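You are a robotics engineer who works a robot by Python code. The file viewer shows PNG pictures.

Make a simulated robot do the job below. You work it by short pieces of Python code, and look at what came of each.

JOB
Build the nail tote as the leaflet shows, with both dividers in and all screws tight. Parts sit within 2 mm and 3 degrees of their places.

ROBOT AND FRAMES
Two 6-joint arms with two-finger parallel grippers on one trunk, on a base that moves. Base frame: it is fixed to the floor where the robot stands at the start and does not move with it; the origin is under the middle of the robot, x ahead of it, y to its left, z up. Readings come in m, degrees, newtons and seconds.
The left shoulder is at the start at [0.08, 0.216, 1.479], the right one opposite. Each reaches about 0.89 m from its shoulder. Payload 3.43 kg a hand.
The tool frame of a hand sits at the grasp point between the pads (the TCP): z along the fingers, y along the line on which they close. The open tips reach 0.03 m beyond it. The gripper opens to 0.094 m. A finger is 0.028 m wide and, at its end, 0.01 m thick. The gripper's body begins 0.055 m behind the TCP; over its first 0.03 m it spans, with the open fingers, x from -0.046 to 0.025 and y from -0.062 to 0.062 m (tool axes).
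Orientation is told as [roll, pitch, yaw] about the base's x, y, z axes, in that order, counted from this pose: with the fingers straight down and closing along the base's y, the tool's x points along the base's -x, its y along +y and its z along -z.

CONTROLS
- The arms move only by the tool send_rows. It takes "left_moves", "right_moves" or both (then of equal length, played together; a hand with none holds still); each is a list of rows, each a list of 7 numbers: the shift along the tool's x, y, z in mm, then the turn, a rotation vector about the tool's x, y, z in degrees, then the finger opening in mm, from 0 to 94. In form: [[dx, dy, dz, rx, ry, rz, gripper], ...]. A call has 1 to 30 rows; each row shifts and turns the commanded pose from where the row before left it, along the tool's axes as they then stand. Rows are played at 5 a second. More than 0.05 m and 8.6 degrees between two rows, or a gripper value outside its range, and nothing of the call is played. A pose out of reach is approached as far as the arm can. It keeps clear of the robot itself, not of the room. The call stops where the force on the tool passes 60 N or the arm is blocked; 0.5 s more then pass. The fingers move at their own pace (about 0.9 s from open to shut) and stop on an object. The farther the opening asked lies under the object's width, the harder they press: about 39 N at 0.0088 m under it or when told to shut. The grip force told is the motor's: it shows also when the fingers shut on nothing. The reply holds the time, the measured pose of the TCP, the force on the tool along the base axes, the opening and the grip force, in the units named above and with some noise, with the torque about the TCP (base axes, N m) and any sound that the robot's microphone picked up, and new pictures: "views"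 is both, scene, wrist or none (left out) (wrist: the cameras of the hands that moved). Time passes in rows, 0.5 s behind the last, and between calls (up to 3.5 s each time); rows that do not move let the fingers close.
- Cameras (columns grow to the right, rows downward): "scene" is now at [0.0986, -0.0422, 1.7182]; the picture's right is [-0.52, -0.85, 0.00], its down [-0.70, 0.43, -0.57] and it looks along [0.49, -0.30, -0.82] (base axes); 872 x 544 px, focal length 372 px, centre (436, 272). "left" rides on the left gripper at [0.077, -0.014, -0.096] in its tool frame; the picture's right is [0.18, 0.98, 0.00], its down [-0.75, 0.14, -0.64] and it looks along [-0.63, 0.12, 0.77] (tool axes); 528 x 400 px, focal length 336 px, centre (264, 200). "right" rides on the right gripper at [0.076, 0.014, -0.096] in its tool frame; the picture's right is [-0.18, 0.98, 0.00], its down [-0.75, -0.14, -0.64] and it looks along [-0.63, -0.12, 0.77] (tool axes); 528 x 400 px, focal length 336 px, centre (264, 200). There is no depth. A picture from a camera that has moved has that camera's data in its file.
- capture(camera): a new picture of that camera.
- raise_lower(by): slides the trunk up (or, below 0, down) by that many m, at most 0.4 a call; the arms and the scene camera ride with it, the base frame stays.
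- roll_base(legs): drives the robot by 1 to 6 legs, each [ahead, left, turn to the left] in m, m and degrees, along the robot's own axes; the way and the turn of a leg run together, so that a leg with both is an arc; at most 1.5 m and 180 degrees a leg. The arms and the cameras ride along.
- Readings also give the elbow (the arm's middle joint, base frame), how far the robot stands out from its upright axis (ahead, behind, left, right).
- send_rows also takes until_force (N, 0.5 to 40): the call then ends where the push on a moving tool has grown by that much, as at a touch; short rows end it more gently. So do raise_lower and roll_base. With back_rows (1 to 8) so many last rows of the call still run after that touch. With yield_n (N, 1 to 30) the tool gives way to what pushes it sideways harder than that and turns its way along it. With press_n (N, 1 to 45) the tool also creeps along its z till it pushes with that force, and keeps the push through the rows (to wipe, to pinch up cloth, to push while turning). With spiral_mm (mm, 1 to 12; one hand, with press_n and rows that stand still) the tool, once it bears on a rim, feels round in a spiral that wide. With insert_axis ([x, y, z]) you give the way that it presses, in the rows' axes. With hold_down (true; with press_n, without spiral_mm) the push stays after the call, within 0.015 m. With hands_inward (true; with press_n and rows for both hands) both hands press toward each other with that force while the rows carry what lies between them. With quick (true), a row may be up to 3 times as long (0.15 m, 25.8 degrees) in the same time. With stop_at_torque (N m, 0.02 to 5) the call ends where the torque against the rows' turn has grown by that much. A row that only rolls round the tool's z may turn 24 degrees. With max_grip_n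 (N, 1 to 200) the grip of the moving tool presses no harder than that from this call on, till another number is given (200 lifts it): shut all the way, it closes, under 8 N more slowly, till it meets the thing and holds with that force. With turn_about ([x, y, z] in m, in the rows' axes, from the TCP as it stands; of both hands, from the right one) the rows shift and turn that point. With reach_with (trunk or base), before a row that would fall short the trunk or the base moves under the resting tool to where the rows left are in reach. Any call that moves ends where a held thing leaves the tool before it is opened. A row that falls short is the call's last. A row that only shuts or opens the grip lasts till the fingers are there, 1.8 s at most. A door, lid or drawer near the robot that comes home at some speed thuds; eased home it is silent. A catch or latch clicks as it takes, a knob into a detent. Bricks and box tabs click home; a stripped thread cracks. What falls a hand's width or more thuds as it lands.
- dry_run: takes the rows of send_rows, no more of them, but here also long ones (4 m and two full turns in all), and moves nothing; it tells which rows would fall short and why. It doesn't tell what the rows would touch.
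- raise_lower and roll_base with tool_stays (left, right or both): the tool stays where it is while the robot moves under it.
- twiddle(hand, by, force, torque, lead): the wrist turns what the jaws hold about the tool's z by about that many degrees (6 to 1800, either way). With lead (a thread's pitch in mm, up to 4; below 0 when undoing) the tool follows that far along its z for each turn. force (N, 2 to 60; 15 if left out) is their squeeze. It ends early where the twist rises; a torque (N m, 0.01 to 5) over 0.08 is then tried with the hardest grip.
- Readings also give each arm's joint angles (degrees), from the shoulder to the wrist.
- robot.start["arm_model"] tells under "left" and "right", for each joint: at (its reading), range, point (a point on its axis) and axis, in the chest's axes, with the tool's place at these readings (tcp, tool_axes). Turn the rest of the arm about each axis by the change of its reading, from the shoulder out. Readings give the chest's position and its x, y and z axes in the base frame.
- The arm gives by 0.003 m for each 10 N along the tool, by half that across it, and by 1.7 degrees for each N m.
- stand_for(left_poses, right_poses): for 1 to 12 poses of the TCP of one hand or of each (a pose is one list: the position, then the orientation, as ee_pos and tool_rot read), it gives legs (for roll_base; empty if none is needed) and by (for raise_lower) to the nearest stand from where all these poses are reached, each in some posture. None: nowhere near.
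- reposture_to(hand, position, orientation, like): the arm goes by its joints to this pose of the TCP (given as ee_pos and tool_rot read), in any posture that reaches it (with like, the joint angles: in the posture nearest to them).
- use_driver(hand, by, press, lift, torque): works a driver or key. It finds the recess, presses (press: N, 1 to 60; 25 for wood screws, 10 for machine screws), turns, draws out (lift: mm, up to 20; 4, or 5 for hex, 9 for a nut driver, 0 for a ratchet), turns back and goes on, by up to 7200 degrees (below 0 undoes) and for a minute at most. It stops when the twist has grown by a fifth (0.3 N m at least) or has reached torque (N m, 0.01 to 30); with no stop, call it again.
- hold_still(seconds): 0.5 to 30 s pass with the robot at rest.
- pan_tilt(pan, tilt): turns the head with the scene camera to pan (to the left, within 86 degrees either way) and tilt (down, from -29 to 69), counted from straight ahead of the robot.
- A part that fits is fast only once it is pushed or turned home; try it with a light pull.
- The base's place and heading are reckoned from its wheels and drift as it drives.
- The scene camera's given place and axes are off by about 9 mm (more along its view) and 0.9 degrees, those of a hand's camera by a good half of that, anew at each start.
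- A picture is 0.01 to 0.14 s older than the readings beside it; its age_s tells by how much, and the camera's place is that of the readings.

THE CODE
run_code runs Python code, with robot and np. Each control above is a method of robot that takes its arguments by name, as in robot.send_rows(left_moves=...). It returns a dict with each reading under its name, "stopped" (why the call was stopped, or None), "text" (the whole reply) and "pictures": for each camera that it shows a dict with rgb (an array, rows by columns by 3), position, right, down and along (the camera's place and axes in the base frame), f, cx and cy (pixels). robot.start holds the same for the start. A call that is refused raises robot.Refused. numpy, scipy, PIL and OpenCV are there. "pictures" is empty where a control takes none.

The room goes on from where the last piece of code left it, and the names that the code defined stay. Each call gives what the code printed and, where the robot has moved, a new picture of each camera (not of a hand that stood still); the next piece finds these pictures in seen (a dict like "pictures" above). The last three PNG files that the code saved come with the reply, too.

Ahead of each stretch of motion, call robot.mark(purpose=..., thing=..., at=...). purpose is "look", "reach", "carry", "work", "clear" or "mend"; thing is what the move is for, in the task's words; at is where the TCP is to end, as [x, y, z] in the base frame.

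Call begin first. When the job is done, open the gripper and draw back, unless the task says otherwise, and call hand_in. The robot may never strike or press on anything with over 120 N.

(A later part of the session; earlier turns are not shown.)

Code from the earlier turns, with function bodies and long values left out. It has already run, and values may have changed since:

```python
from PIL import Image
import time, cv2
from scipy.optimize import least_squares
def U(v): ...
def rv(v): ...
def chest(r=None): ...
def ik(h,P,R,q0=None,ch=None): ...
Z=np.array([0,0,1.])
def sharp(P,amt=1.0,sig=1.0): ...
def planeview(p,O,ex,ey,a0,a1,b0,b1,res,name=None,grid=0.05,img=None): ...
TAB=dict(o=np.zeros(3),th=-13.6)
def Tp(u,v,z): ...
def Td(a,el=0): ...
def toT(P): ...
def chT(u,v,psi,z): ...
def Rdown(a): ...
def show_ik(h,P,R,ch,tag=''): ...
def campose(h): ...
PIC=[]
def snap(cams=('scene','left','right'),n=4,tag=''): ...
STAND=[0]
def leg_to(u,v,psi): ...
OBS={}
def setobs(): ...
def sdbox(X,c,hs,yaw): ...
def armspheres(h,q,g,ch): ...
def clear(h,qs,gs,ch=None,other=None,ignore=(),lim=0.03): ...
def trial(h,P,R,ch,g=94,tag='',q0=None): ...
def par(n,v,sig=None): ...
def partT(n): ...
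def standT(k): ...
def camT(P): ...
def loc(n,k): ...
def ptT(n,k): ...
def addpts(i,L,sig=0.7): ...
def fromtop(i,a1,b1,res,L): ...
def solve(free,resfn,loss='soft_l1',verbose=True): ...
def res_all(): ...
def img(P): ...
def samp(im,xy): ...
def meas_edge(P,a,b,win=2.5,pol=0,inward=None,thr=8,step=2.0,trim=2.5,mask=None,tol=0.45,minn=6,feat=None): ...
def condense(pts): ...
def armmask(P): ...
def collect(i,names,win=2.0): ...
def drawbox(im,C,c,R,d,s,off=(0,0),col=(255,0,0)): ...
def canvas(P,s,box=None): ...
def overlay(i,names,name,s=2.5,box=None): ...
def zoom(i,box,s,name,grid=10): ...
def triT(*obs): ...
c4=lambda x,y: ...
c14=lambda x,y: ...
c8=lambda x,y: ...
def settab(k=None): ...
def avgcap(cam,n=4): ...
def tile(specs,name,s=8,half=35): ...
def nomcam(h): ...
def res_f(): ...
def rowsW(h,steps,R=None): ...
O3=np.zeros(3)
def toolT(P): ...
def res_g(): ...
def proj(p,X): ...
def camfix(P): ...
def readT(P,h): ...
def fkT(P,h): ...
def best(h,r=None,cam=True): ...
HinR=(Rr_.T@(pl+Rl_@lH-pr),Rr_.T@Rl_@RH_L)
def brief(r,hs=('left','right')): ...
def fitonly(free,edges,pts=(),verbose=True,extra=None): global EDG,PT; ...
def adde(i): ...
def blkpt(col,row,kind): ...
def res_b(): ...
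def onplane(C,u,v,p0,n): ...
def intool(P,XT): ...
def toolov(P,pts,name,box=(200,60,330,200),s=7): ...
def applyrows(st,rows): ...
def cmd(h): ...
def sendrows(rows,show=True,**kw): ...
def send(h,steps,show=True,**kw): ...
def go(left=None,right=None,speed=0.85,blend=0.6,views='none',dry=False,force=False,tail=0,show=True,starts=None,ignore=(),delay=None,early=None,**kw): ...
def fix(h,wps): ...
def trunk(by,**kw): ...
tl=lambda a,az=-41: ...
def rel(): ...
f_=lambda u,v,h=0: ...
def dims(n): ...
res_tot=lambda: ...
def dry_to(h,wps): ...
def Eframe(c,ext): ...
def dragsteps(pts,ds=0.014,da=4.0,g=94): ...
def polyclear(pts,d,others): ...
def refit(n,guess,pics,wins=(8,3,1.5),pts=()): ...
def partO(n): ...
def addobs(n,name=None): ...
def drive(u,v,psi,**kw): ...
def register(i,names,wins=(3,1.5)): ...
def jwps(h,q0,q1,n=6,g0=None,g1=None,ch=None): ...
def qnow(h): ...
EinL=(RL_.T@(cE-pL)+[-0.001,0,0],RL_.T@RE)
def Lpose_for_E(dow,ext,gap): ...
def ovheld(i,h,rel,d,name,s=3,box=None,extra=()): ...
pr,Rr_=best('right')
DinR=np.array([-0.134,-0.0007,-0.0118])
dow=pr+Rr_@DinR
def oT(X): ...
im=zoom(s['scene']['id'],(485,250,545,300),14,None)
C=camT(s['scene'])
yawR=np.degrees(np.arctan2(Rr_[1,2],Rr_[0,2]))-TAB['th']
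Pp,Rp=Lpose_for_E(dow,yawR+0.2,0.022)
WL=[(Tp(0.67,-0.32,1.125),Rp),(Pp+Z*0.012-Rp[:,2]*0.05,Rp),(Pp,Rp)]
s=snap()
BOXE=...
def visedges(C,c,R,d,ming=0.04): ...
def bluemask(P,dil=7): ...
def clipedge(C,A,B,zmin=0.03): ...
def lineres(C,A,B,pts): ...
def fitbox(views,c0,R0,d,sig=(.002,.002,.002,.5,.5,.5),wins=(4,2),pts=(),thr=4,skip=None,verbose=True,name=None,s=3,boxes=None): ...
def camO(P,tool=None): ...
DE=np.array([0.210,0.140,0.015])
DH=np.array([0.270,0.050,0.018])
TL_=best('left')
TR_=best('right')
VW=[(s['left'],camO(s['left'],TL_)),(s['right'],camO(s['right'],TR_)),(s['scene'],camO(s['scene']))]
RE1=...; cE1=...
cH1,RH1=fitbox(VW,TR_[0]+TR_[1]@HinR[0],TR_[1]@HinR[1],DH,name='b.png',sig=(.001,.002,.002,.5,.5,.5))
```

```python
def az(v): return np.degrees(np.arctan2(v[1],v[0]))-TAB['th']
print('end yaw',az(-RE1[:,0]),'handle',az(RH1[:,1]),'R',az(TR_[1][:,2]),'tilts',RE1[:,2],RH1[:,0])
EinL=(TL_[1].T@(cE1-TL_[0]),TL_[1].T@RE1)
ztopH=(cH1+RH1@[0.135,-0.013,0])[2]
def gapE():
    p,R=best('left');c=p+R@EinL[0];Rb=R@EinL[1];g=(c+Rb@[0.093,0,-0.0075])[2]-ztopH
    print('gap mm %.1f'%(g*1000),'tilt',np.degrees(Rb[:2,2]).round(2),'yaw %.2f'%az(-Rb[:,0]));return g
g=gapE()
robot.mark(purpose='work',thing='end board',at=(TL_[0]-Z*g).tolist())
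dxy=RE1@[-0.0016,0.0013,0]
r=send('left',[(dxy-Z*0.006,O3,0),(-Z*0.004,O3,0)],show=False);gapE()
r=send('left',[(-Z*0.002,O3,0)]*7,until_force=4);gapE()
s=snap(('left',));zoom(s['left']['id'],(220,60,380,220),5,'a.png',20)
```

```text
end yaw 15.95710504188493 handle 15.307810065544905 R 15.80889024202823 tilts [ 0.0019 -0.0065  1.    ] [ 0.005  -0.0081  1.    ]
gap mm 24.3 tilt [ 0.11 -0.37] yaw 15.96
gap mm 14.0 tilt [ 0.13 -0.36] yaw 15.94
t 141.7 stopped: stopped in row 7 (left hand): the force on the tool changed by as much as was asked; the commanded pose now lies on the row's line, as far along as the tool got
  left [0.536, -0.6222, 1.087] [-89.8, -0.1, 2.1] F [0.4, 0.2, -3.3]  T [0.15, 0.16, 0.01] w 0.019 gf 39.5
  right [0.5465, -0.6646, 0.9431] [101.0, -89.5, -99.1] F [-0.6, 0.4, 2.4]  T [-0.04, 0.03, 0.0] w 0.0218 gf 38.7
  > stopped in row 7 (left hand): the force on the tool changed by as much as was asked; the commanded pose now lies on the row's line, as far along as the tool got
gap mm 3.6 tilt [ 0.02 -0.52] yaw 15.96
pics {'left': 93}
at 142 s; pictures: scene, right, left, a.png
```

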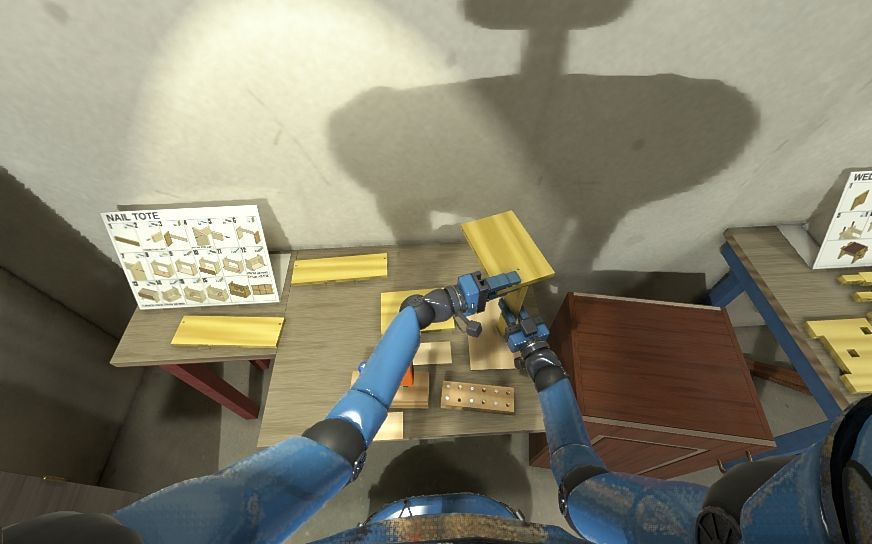

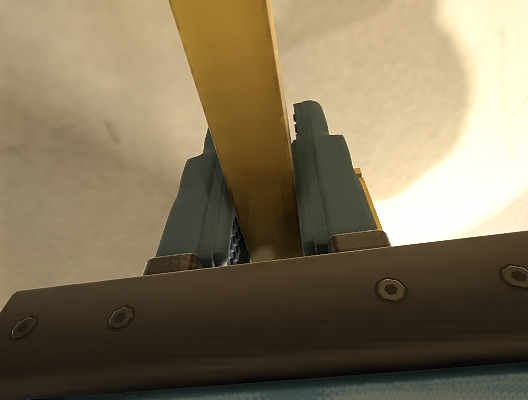

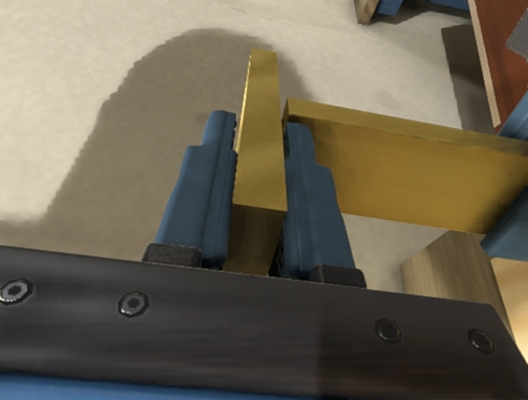

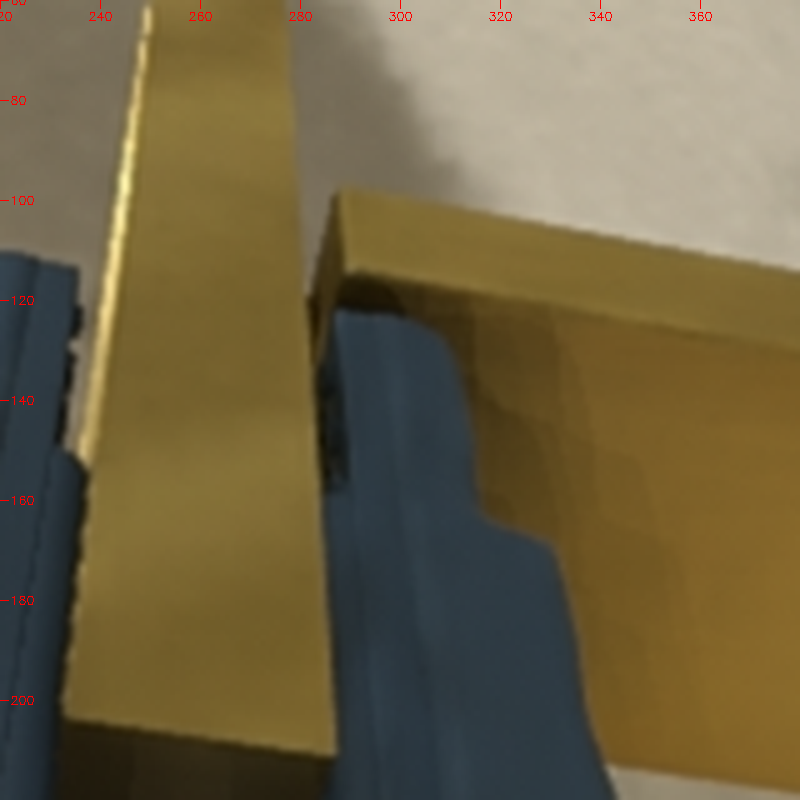

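```python
r=sendrows({'left':[[0,0,0,-0.3,0,0,0]]*2+[[0,0,0,0,0,0,0]]*5},press_n=16,insert_axis=[0,1,0]);gapE()
s=snap(('left','scene'));zoom(s['left']['id'],(220,60,380,220),5,'a.png',20)
```

```text
t 143.2 stopped: None
  left [0.5356, -0.6225, 1.0829] [-90.3, -0.1, 2.1] F [-1.7, 4.1, 13.7] [-1.19, 4.09, 12.14] T [0.03, 0.21, -0.02] w 0.019 gf 39.6
  right [0.5465, -0.6646, 0.943] [104.8, -89.7, -102.9] F [1.9, -3.6, -0.2] [2.17, -3.05, -0.02] T [0.02, 0.01, 0.01] w 0.0218 gf 38.7
gap mm 0.0 tilt [-0.09 -0.02] yaw 15.93
pics {'left': 94, 'scene': 95}
at 143 s; pictures: scene, right, left, a.png
```

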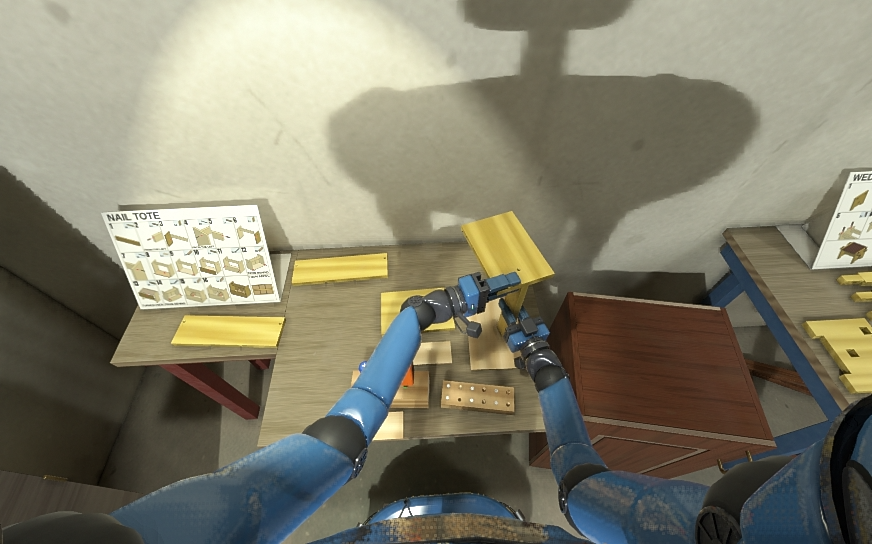

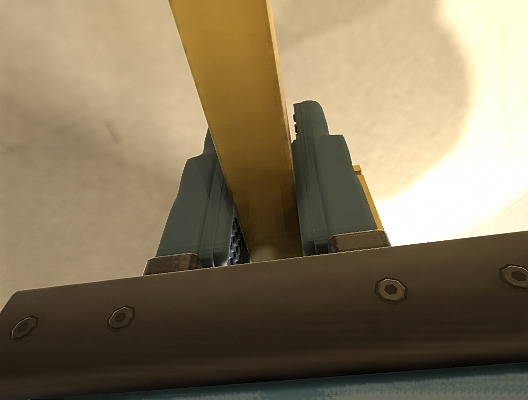

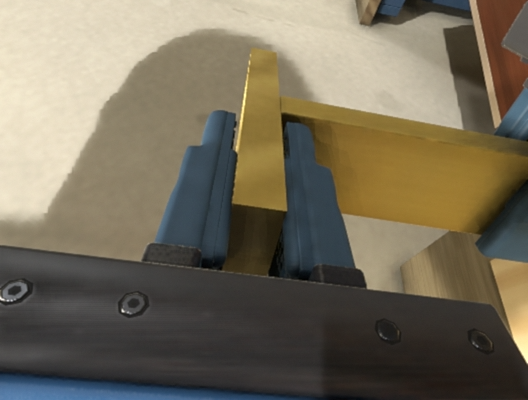

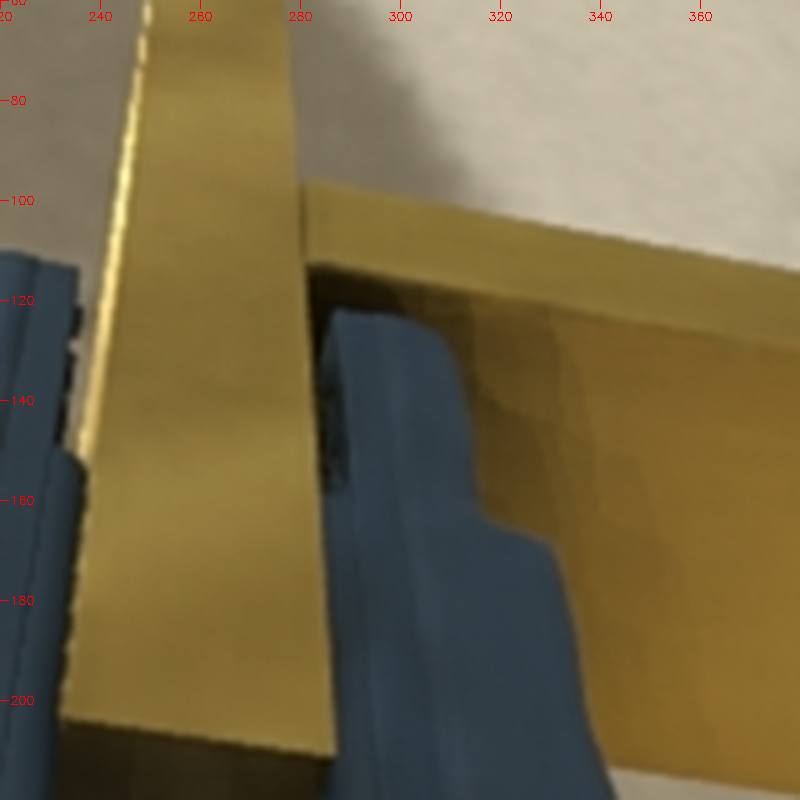

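```python
r=sendrows({'left':rowsW('left',[(np.array([-0.0004,0.0012,0]),O3,0)]*2+[(O3,O3,0)]*4)},press_n=28,insert_axis=[0,1,0]);gapE()
s=snap(('left',));zoom(s['left']['id'],(250,80,330,150),10,'a.png',20)
r=sendrows({'left':[[0,0,0,0,0,0,0]]*6},press_n=1,insert_axis=[0,1,0]);gapE()
s=snap(('left','scene'));zoom(s['left']['id'],(250,80,330,150),10,'b.png',20)
```

```text
t 144.6 stopped: None
  left [0.5351, -0.6201, 1.0825] [-90.8, -0.3, 2.0] F [-1.6, 3.9, 26.0] [-1.33, 3.44, 25.18] T [0.01, 0.21, -0.05] w 0.019 gf 39.3
  right [0.5463, -0.6621, 0.9432] [-157.9, -89.9, 159.8] F [4.9, -1.4, 0.1] [3.9, -1.26, -0.21] T [-0.21, -0.05, -0.02] w 0.0218 gf 39.3
gap mm -0.1 tilt [-0.27  0.51] yaw 15.83
pics {'left': 96}
t 146.3 stopped: None
  left [0.5351, -0.6189, 1.0844] [-89.8, -0.2, 2.2] F [2.9, -1.8, -1.0] [1.56, -0.77, 2.35] T [0.0, -0.03, 0.05] w 0.019 gf 38.8
  right [0.5457, -0.6635, 0.9422] [161.5, -89.7, -159.5] F [-2.2, 2.5, 1.1] [-1.06, 1.62, 0.88] T [-0.2, -0.13, -0.02] w 0.0218 gf 39.0
gap mm 0.6 tilt [-0.19 -0.48] yaw 16.06
pics {'left': 97, 'scene': 98}
at 146 s; pictures: scene, right, a.png, b.png
```

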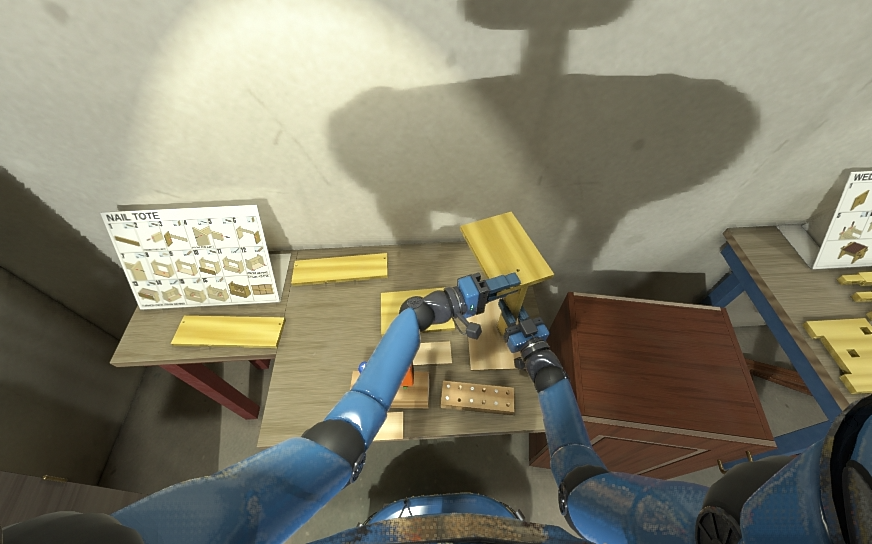

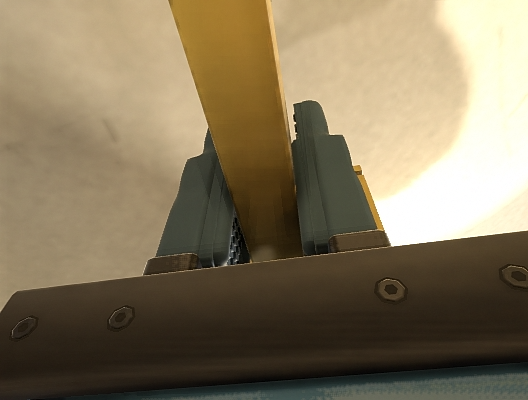

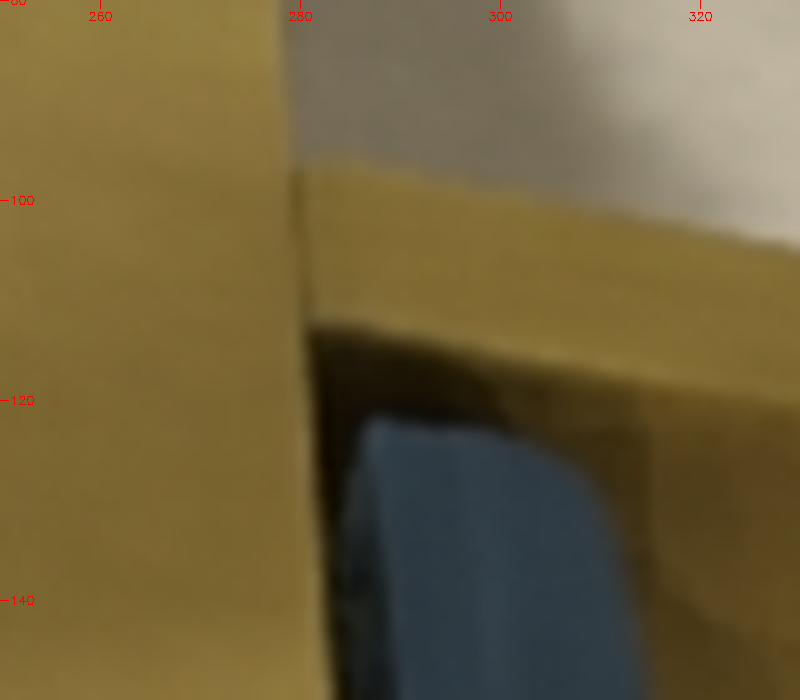

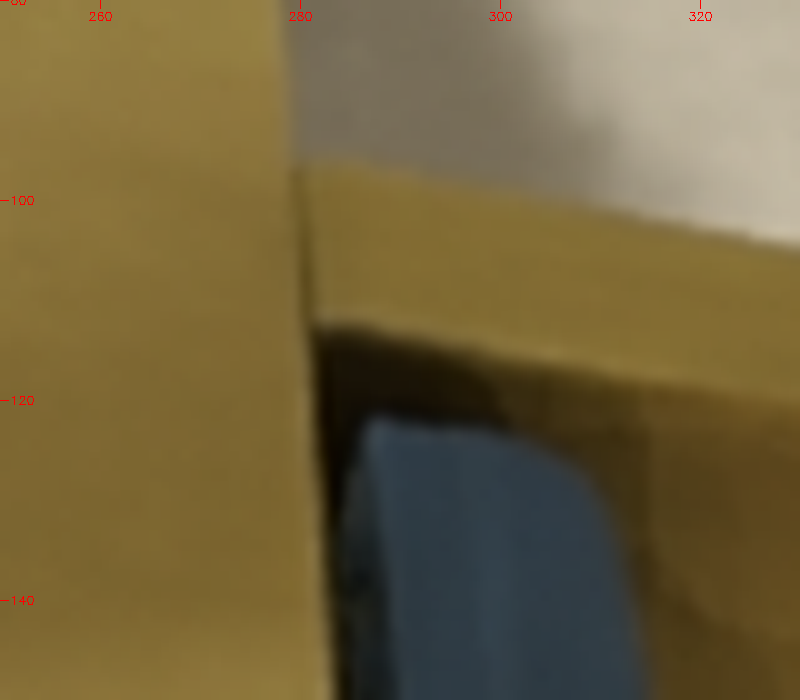

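```python
import inspect
ps=snap()
print({k:v for k,v in ps.items()} if not isinstance(list(ps.values())[0],dict) else {k:(v.get('id')) for k,v in ps.items()})
from PIL import Image
for k,v in ps.items():
    p=v if isinstance(v,dict) else PIC[v]
    Image.fromarray(np.asarray(p['rgb']).astype(np.uint8)).resize((p['rgb'].shape[1]*2,p['rgb'].shape[0]*2),Image.LANCZOS).save(f'/tmp/now_{k}.png')
print(ps['scene'].keys() if isinstance(ps['scene'],dict) else None)
import dis
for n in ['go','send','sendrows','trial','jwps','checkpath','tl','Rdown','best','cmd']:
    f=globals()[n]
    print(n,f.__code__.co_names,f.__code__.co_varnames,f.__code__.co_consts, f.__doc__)
```

```text
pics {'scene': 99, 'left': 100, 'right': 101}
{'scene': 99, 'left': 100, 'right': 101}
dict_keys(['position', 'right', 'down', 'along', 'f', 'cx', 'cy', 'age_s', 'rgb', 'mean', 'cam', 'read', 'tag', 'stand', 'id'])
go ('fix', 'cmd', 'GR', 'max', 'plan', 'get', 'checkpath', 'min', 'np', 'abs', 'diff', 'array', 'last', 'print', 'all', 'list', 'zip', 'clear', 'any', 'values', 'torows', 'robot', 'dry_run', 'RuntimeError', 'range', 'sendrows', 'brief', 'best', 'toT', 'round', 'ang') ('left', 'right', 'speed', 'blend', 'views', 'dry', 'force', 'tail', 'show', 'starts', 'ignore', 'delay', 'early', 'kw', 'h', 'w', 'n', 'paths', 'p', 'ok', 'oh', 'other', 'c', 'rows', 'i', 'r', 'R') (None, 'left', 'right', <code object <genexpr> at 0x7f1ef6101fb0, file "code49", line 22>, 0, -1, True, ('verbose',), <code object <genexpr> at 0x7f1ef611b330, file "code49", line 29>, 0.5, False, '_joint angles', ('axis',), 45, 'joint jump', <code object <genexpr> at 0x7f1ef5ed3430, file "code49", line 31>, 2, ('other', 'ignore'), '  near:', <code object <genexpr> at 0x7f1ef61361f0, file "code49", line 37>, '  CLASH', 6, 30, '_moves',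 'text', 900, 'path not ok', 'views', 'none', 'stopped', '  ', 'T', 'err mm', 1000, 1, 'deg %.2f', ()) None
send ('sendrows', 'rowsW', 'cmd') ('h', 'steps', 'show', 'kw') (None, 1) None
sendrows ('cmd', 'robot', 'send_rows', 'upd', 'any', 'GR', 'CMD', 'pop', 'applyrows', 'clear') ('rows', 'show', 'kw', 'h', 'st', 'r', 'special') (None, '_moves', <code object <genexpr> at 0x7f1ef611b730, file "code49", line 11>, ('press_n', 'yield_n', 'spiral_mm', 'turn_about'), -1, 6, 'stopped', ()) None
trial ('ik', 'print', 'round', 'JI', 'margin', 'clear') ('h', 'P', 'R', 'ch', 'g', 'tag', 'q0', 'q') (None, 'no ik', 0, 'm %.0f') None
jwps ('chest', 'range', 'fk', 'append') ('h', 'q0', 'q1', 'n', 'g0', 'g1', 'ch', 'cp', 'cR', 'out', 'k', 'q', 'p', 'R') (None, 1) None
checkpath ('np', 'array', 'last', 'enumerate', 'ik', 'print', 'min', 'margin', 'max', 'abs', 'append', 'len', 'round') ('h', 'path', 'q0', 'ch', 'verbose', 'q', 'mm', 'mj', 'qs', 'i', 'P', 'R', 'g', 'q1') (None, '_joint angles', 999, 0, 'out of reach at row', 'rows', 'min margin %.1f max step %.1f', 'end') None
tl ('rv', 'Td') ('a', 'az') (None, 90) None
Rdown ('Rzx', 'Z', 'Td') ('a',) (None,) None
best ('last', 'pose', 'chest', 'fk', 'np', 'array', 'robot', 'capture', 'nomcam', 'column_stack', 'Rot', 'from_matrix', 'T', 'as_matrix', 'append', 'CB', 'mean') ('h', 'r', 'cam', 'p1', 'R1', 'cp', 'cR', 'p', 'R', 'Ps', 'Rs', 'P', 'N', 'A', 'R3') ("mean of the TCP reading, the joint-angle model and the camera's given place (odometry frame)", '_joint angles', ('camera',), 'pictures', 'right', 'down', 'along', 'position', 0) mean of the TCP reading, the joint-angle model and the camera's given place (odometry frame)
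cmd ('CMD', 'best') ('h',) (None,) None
at 146 s; pictures: now_scene.png, now_left.png, now_right.png
```

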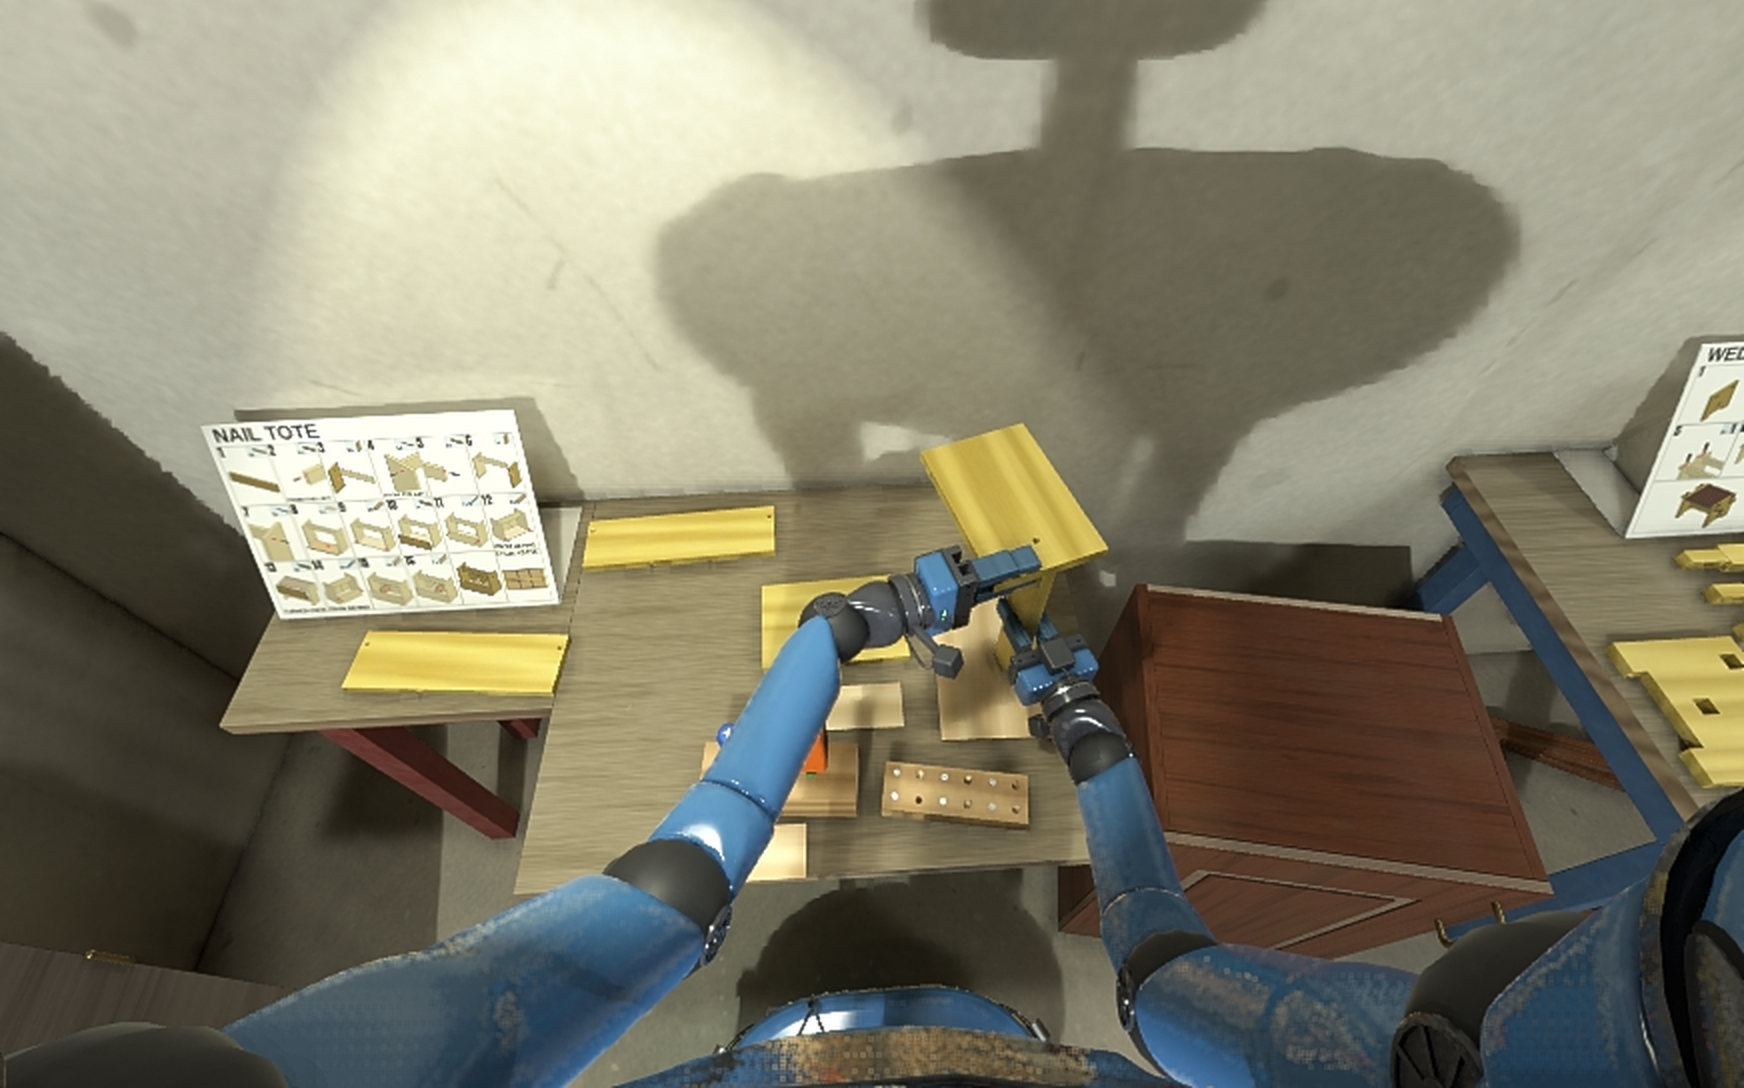

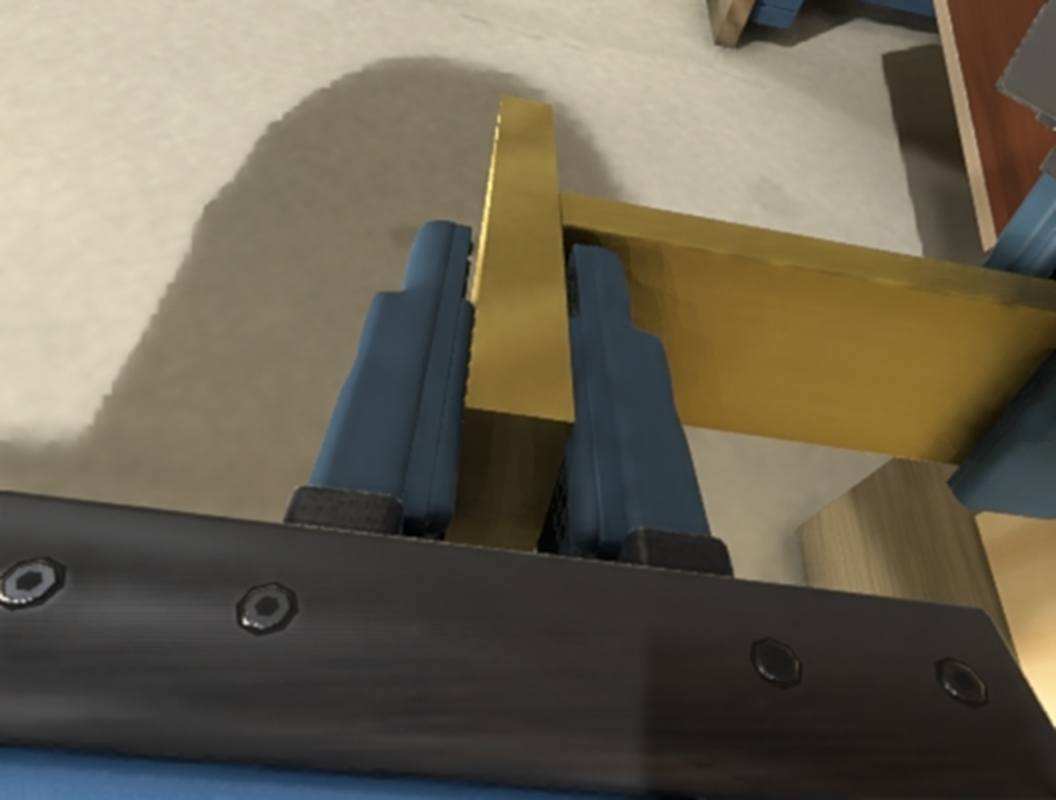

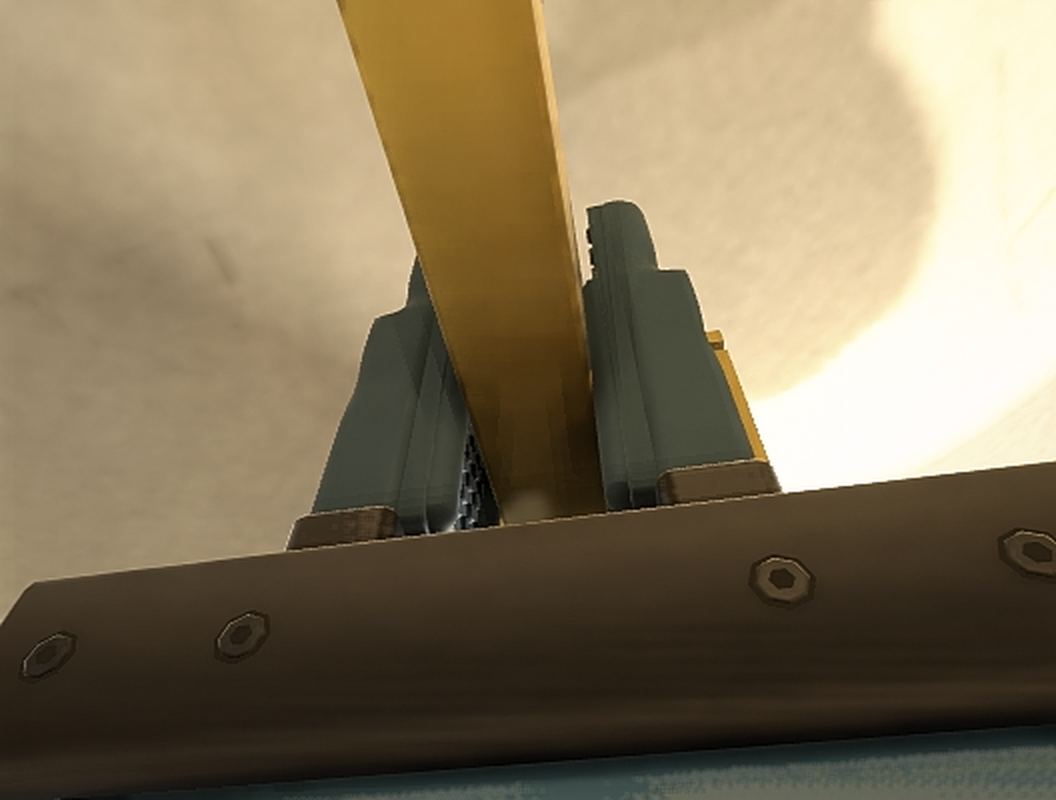

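```python
print(np.round(Rdown(0),2))
pL,RL=best('left'); pR,RR=best('right')
print(type(EinL),type(HinR))
cE=pL+RL@EinL[0]; RE=RL@EinL[1]; cH=pR+RR@HinR[0]; RH=RR@HinR[1]
print('E',np.round(toT(cE),4),'\n',np.round(RE,3),az(RE[:,0]))
print('H',np.round(toT(cH),4),'\n',np.round(RH,3),az(RH[:,1]))
print('hole',np.round(toT(cE+RE@np.array([0.0667,0,0.0075])),4))
ch=chest()
for a in (-4,176,86,-94):
    for z in (0.985,1.05,1.08):
        show_ik('left',Tp(0.54,-0.238,z),Rdown(a),ch,tag=f'drv a={a} z={z}')
for a in (-4,-30,-45,-60,-90):
    for z in (1.24,1.28,1.31):
        show_ik('left',Tp(0.704,-0.512,z),Rdown(a),ch,tag=f'hole a={a} z={z}')
for c in (0,2,4):
    for r in (0,1):
        P=blkpt(c,r,'screw'); print(c,r,np.round(P,4))
```

```text
[[-0.97  0.24 -0.  ]
 [ 0.24  0.97 -0.  ]
 [ 0.   -0.   -1.  ]]
<class 'tuple'> <class 'tuple'>
E [ 0.7662 -0.493   1.0841] 
 [[-0.999  0.039 -0.003]
 [-0.039 -0.999 -0.008]
 [-0.004 -0.008  1.   ]] -163.93727587239266
H [ 0.6912 -0.5156  0.9399] 
 [[-0.003  1.    -0.03 ]
 [ 0.002  0.03   1.   ]
 [ 1.     0.003 -0.002]] 15.520112358449607
hole [ 0.7021 -0.5115  1.0914]
drv a=-4 z=0.985 [([-24.0, 4.0, 100.0, -0.0, -105.0, 21.0], 10)]
drv a=-4 z=1.05 [([-24.0, 7.0, 109.0, -0.0, -116.0, 21.0], -1)]
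drv a=-4 z=1.08 [([-24.0, 9.0, 113.0, -0.0, -121.0, 21.0], -6)]
drv a=176 z=0.985 [([-24.0, 4.0, 100.0, -0.0, -105.0, -159.0], 10)]
drv a=176 z=1.05 [([-24.0, 7.0, 109.0, -0.0, -116.0, -159.0], -1)]
drv a=176 z=1.08 [([-24.0, 9.0, 113.0, -0.0, -121.0, -159.0], -6)]
drv a=86 z=0.985 [([-24.0, 4.0, 100.0, -0.0, -105.0, 111.0], 10)]
drv a=86 z=1.05 [([-24.0, 7.0, 109.0, -0.0, -116.0, 111.0], -1)]
drv a=86 z=1.08 [([-24.0, 9.0, 113.0, -0.0, -121.0, 111.0], -6)]
drv a=-94 z=0.985 [([-24.0, 4.0, 100.0, -0.0, -105.0, -69.0], 10)]
drv a=-94 z=1.05 [([-24.0, 7.0, 109.0, -0.0, -116.0, -69.0], -1)]
drv a=-94 z=1.08 [([-24.0, 9.0, 113.0, -0.0, -121.0, -69.0], -6)]
hole a=-4 z=1.24 [([-40.0, 69.0, 35.0, -0.0, -103.0, 36.0], 12)]
hole a=-4 z=1.28 [([-40.0, 71.0, 36.0, -0.0, -108.0, 36.0], 7)]
hole a=-4 z=1.31 [([-40.0, 74.0, 37.0, -0.0, -110.0, 36.0], 5)]
hole a=-30 z=1.24 [([-40.0, 69.0, 35.0, -0.0, -103.0, 10.0], 12)]
hole a=-30 z=1.28 [([-40.0, 71.0, 36.0, -0.0, -108.0, 10.0], 7)]
hole a=-30 z=1.31 [([-40.0, 74.0, 37.0, -0.0, -110.0, 10.0], 5)]
hole a=-45 z=1.24 [([-40.0, 69.0, 35.0, -0.0, -103.0, -5.0], 12)]
hole a=-45 z=1.28 [([-40.0, 71.0, 36.0, -0.0, -108.0, -5.0], 7)]
hole a=-45 z=1.31 [([-40.0, 74.0, 37.0, -0.0, -110.0, -5.0], 5)]
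hole a=-60 z=1.24 [([-40.0, 69.0, 35.0, -0.0, -103.0, -20.0], 12)]
hole a=-60 z=1.28 [([-40.0, 71.0, 36.0, -0.0, -108.0, -20.0], 7)]
hole a=-60 z=1.31 [([-40.0, 74.0, 37.0, -0.0, -110.0, -20.0], 5)]
hole a=-90 z=1.24 [([-40.0, 69.0, 35.0, -0.0, -103.0, -50.0], 12)]
hole a=-90 z=1.28 [([-40.0, 71.0, 36.0, -0.0, -108.0, -50.0], 7)]
hole a=-90 z=1.31 [([-40.0, 74.0, 37.0, -0.0, -110.0, -50.0], 5)]
0 0 [ 0.5087 -0.3372  0.8383]
0 1 [ 0.5382 -0.3426  0.8383]
2 0 [ 0.4979 -0.3962  0.8383]
2 1 [ 0.5274 -0.4016  0.8383]
4 0 [ 0.4871 -0.4553  0.8383]
4 1 [ 0.5166 -0.4607  0.8383]
at 146 s; pictures: none, as the robot has not moved
```

```python
cT=toT(cE)
OBS['E1']=([cT[0],cT[1],cT[2]],[0.105,0.07,0.0075],16.0)
DRV=np.array([0.5397,-0.238])
p0,R0=cmd('left')
pb=p0-R0[:,2]*0.075
q0=qnow('left'); qb=ik('left',pb,R0,q0)
Rpre=tl(8,-25)@Rdown(-4) 
print(np.round(Rpre,2), np.round(Rpre[:,2]@Td(-25),2))
for s in (8,-8):
    Rp=tl(s,-25)@Rdown(-4)
    trial('left',Tp(DRV[0],DRV[1],1.07),Rp,chest(),70,tag=str(s))
print(np.round(toT(pb),3),np.round(qb))
```

```text
[[-0.94  0.31  0.11]
 [ 0.3   0.95 -0.09]
 [-0.13 -0.05 -0.99]] 0.14
8 [ -24.    4.  117.    0. -112.   21.] m 3 {'orange': (0.017, 'finger', 0)}
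-8 [ -24.   12.  106.   -0. -126.   21.] m -11 {'orange': (0.017, 'finger', 0)}
[ 0.647 -0.404  1.084] [-17.  11.   0.  73.  94. -56.  -7.]
at 146 s; pictures: none, as the robot has not moved
```

```python
Ppre=Tp(DRV[0],DRV[1],1.068); Rpre=tl(10,-25)@Rdown(-4)
qpre=ik('left',Ppre,Rpre,np.array([-24,4,0,117,0,-112,21.]))
print(np.round(qpre))
mid=jwps('left',qb,qpre,n=6,g0=44,g1=72)
for P,R,g in mid: print(np.round(toT(P),3),np.round(R[:,2],2),g)
wps=[(p0,R0,40),(p0-R0[:,2]*0.01,R0,44),(pb,R0,44)]+mid
go(left=wps,dry=True,ignore=('E1','handle'))
go(left=mid,dry=True,starts={'left':(pb,R0)}) if False else None
for P,R,g in mid: trial('left',P,R,chest(),g,q0=qb)
```

```text
[ -24.    2.    0.  118.    0. -110.   21.]
[ 0.607 -0.414  1.077] [-0.13 -0.97 -0.19] 48.666666666666664
[ 0.577 -0.406  1.062] [-0.21 -0.89 -0.41] 53.333333333333336
[ 0.559 -0.381  1.047] [-0.21 -0.74 -0.64] 58.0
[ 0.551 -0.341  1.04 ] [-0.12 -0.55 -0.82] 62.66666666666667
[ 0.547 -0.292  1.047] [ 0.01 -0.34 -0.94] 67.33333333333333
[ 0.54  -0.238  1.068] [ 0.14 -0.11 -0.98] 72.0
left rows 19 min margin 5.1 max step 6.6 end [ -24.    2.    0.  118.    0. -110.   21.]
  near: {'orange': (-0.011, 'finger', 16)}
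every row is in reach
 [-19.  10.  80.  78. -65.  -3.] m 50 {'E1': (0.029, 'finger', 0)}
 [-20.   8.  88.  63. -74.   2.] m 41 {}
 [-21.   7.  95.  47. -83.   7.] m 32 {'orange': (0.028, 'body', 0)}
 [-22.   5. 103.  31. -92.  11.] m 23 {'orange': (0.023, 'fingerb', 0)}
 [ -23.    4.  110.   16. -101.   16.] m 14 {'orange': (-0.007, 'finger', 0)}
 [ -24.    2.  118.    0. -110.   21.] m 5 {'orange': (0.016, 'finger', 0)}
at 146 s; pictures: scene
```

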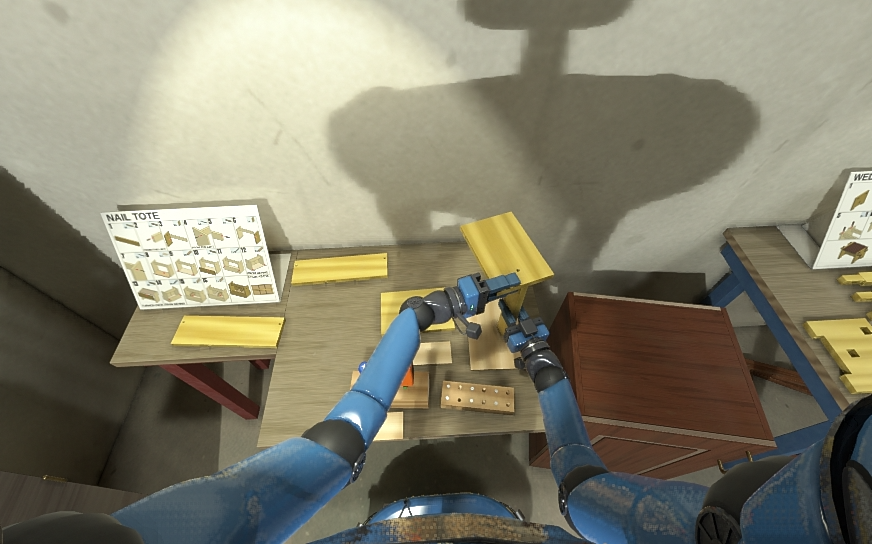

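```python
zs=[1.088,1.092,1.093,1.09,1.084,1.070]
us=[0.615,0.59,0.57,0.558,0.548,DRV[0]]
vs=[-0.385,-0.362,-0.335,-0.303,-0.27,DRV[1]]
mid2=[(Tp(u,v,z),R,g) for (P,R,g),u,v,z in zip(mid,us,vs,zs)]
wps=[(p0-R0[:,2]*0.01,R0,44),(pb,R0,44)]+mid2
go(left=wps,dry=True,ignore=('handle',))
for P,R,g in mid2: trial('left',P,R,chest(),g,q0=qb)
```

```text
left rows 18 min margin 4.7 max step 7.2 end [ -24.    2.    0.  118.    0. -110.   21.]
  near: {'orange': (0.011, 'finger', 15), 'E1': (-0.007, 'fingerb', 0)}
every row is in reach
 [-14.   9.  83.  78. -70.  -2.] m 45 {}
 [-13.   8.  93.  63. -82.   4.] m 33 {}
 [-14.   7. 103.  49. -94.   8.] m 21 {}
 [ -16.    6.  111.   34. -103.   12.] m 12 {'orange': (0.027, 'finger', 0)}
 [ -20.    5.  116.   17. -108.   15.] m 7 {'orange': (0.014, 'finger', 0)}
 [ -24.    2.  118.    0. -110.   21.] m 5 {'orange': (0.017, 'finger', 0)}
at 146 s; pictures: scene
```

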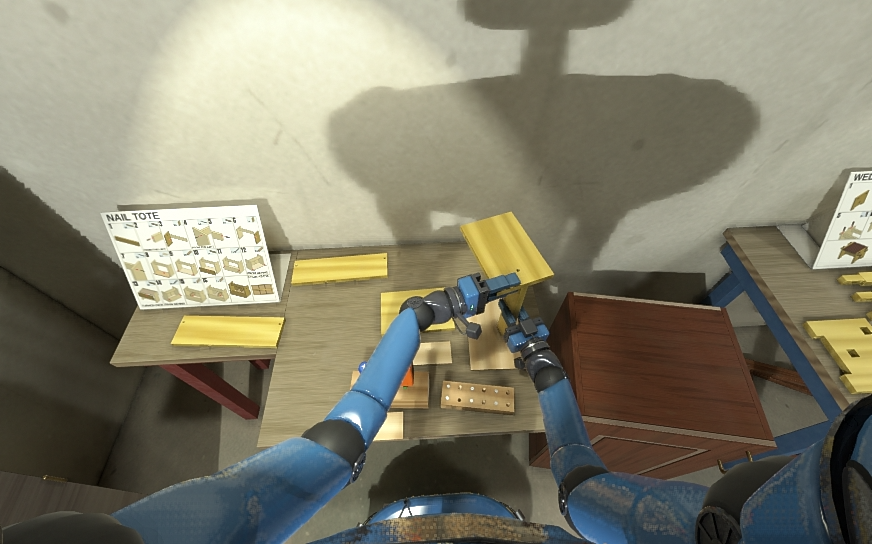

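```python
robot.mark(purpose='clear',thing='end board',at=list(map(float,pb)))
r=send('left',[(O3,O3,36)])
ps=snap(('scene','left'))
zoom(ps['left']['id'],(150,20,400,300),3,'a',grid=50)
```

```text
t 147.2 stopped: None
  left [0.535, -0.6189, 1.0843] [-89.7, 0.2, 2.2] F [-0.6, -0.7, -0.7] [0.97, -0.79, -0.35] T [-0.02, -0.03, -0.01] w 0.0359 gf 0.1
  right [0.5454, -0.6639, 0.9427] [86.6, -89.5, -84.8] F [-0.2, 0.7, 1.5] [-0.48, 0.92, 1.16] T [-0.02, 0.04, 0.0] w 0.0218 gf 39.5
pics {'scene': 102, 'left': 103}
Traceback (most recent call last):
  File "code96", line 4, in <module>
    zoom(ps['left']['id'],(150,20,400,300),3,'a',grid=50)
    ~~~~^^^^^^^^^^^^^^^^^^^^^^^^^^^^^^^^^^^^^^^^^^^^^^^^^
  File "code22", line 10, in zoom
    if name: Image.fromarray(im).save(name)
             ~~~~~~~~~~~~~~~~~~~~~~~~^^^^^^
ValueError: unknown file extension:
at 147 s; pictures: scene, right, left
```

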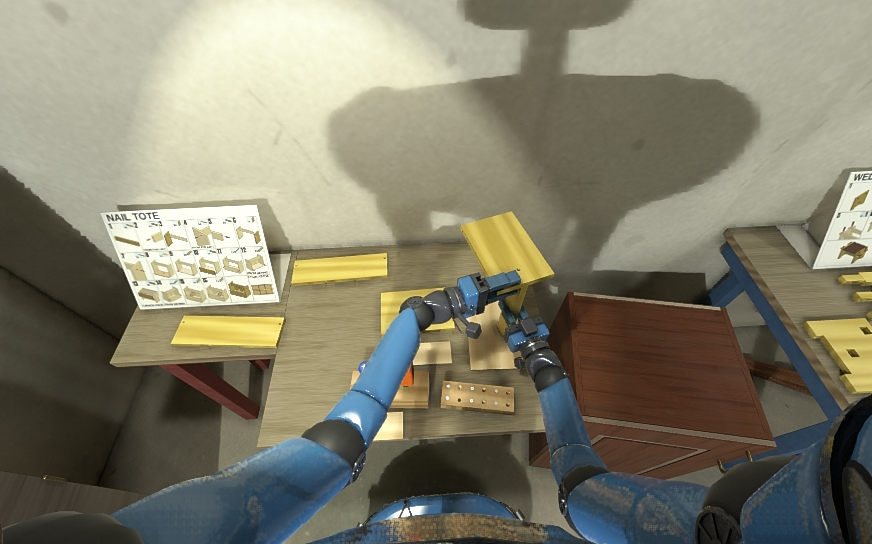

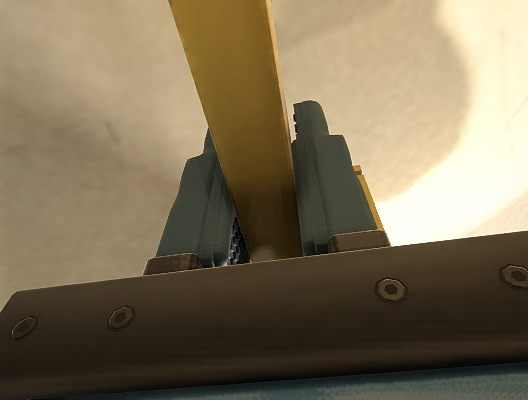

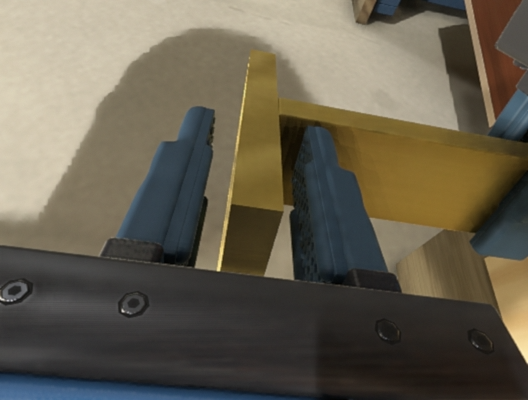

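```python
robot.mark(purpose='reach',thing='electric screwdriver',at=list(map(float,Tp(DRV[0],DRV[1],0.985))))
wps=[(pb,R0,40)]+mid2
go(left=wps,ignore=('handle','E1'))
ps=snap(('scene','left'))
zoom(ps['left']['id'],(130,40,400,300),3.5,'/tmp/a.png',grid=20)
zoom(ps['scene']['id'],(330,290,540,440),5,'/tmp/b.png',grid=20)
```

```text
left rows 17 min margin 4.7 max step 7.0 end [ -24.    2.    0.  118.    0. -110.   21.]
  near: {'orange': (0.011, 'finger', 14)}
t 151.1 stopped: None
  left [0.4652, -0.3584, 1.0717] [-3.3, -9.0, -17.3] F [-0.5, 0.0, 0.5]  T [0.02, 0.03, -0.02] w 0.0718 gf 0.1
  right [0.5451, -0.6637, 0.9426] [102.2, -89.6, -100.1] F [0.6, 0.4, 1.7]  T [0.0, 0.11, 0.02] w 0.0218 gf 39.1
   left T [ 0.5383 -0.2386  1.0709] err mm [-1.5 -0.3  0.9] deg 0.59
pics {'scene': 104, 'left': 105}
at 151 s; pictures: scene, right, left, a.png, b.png
```

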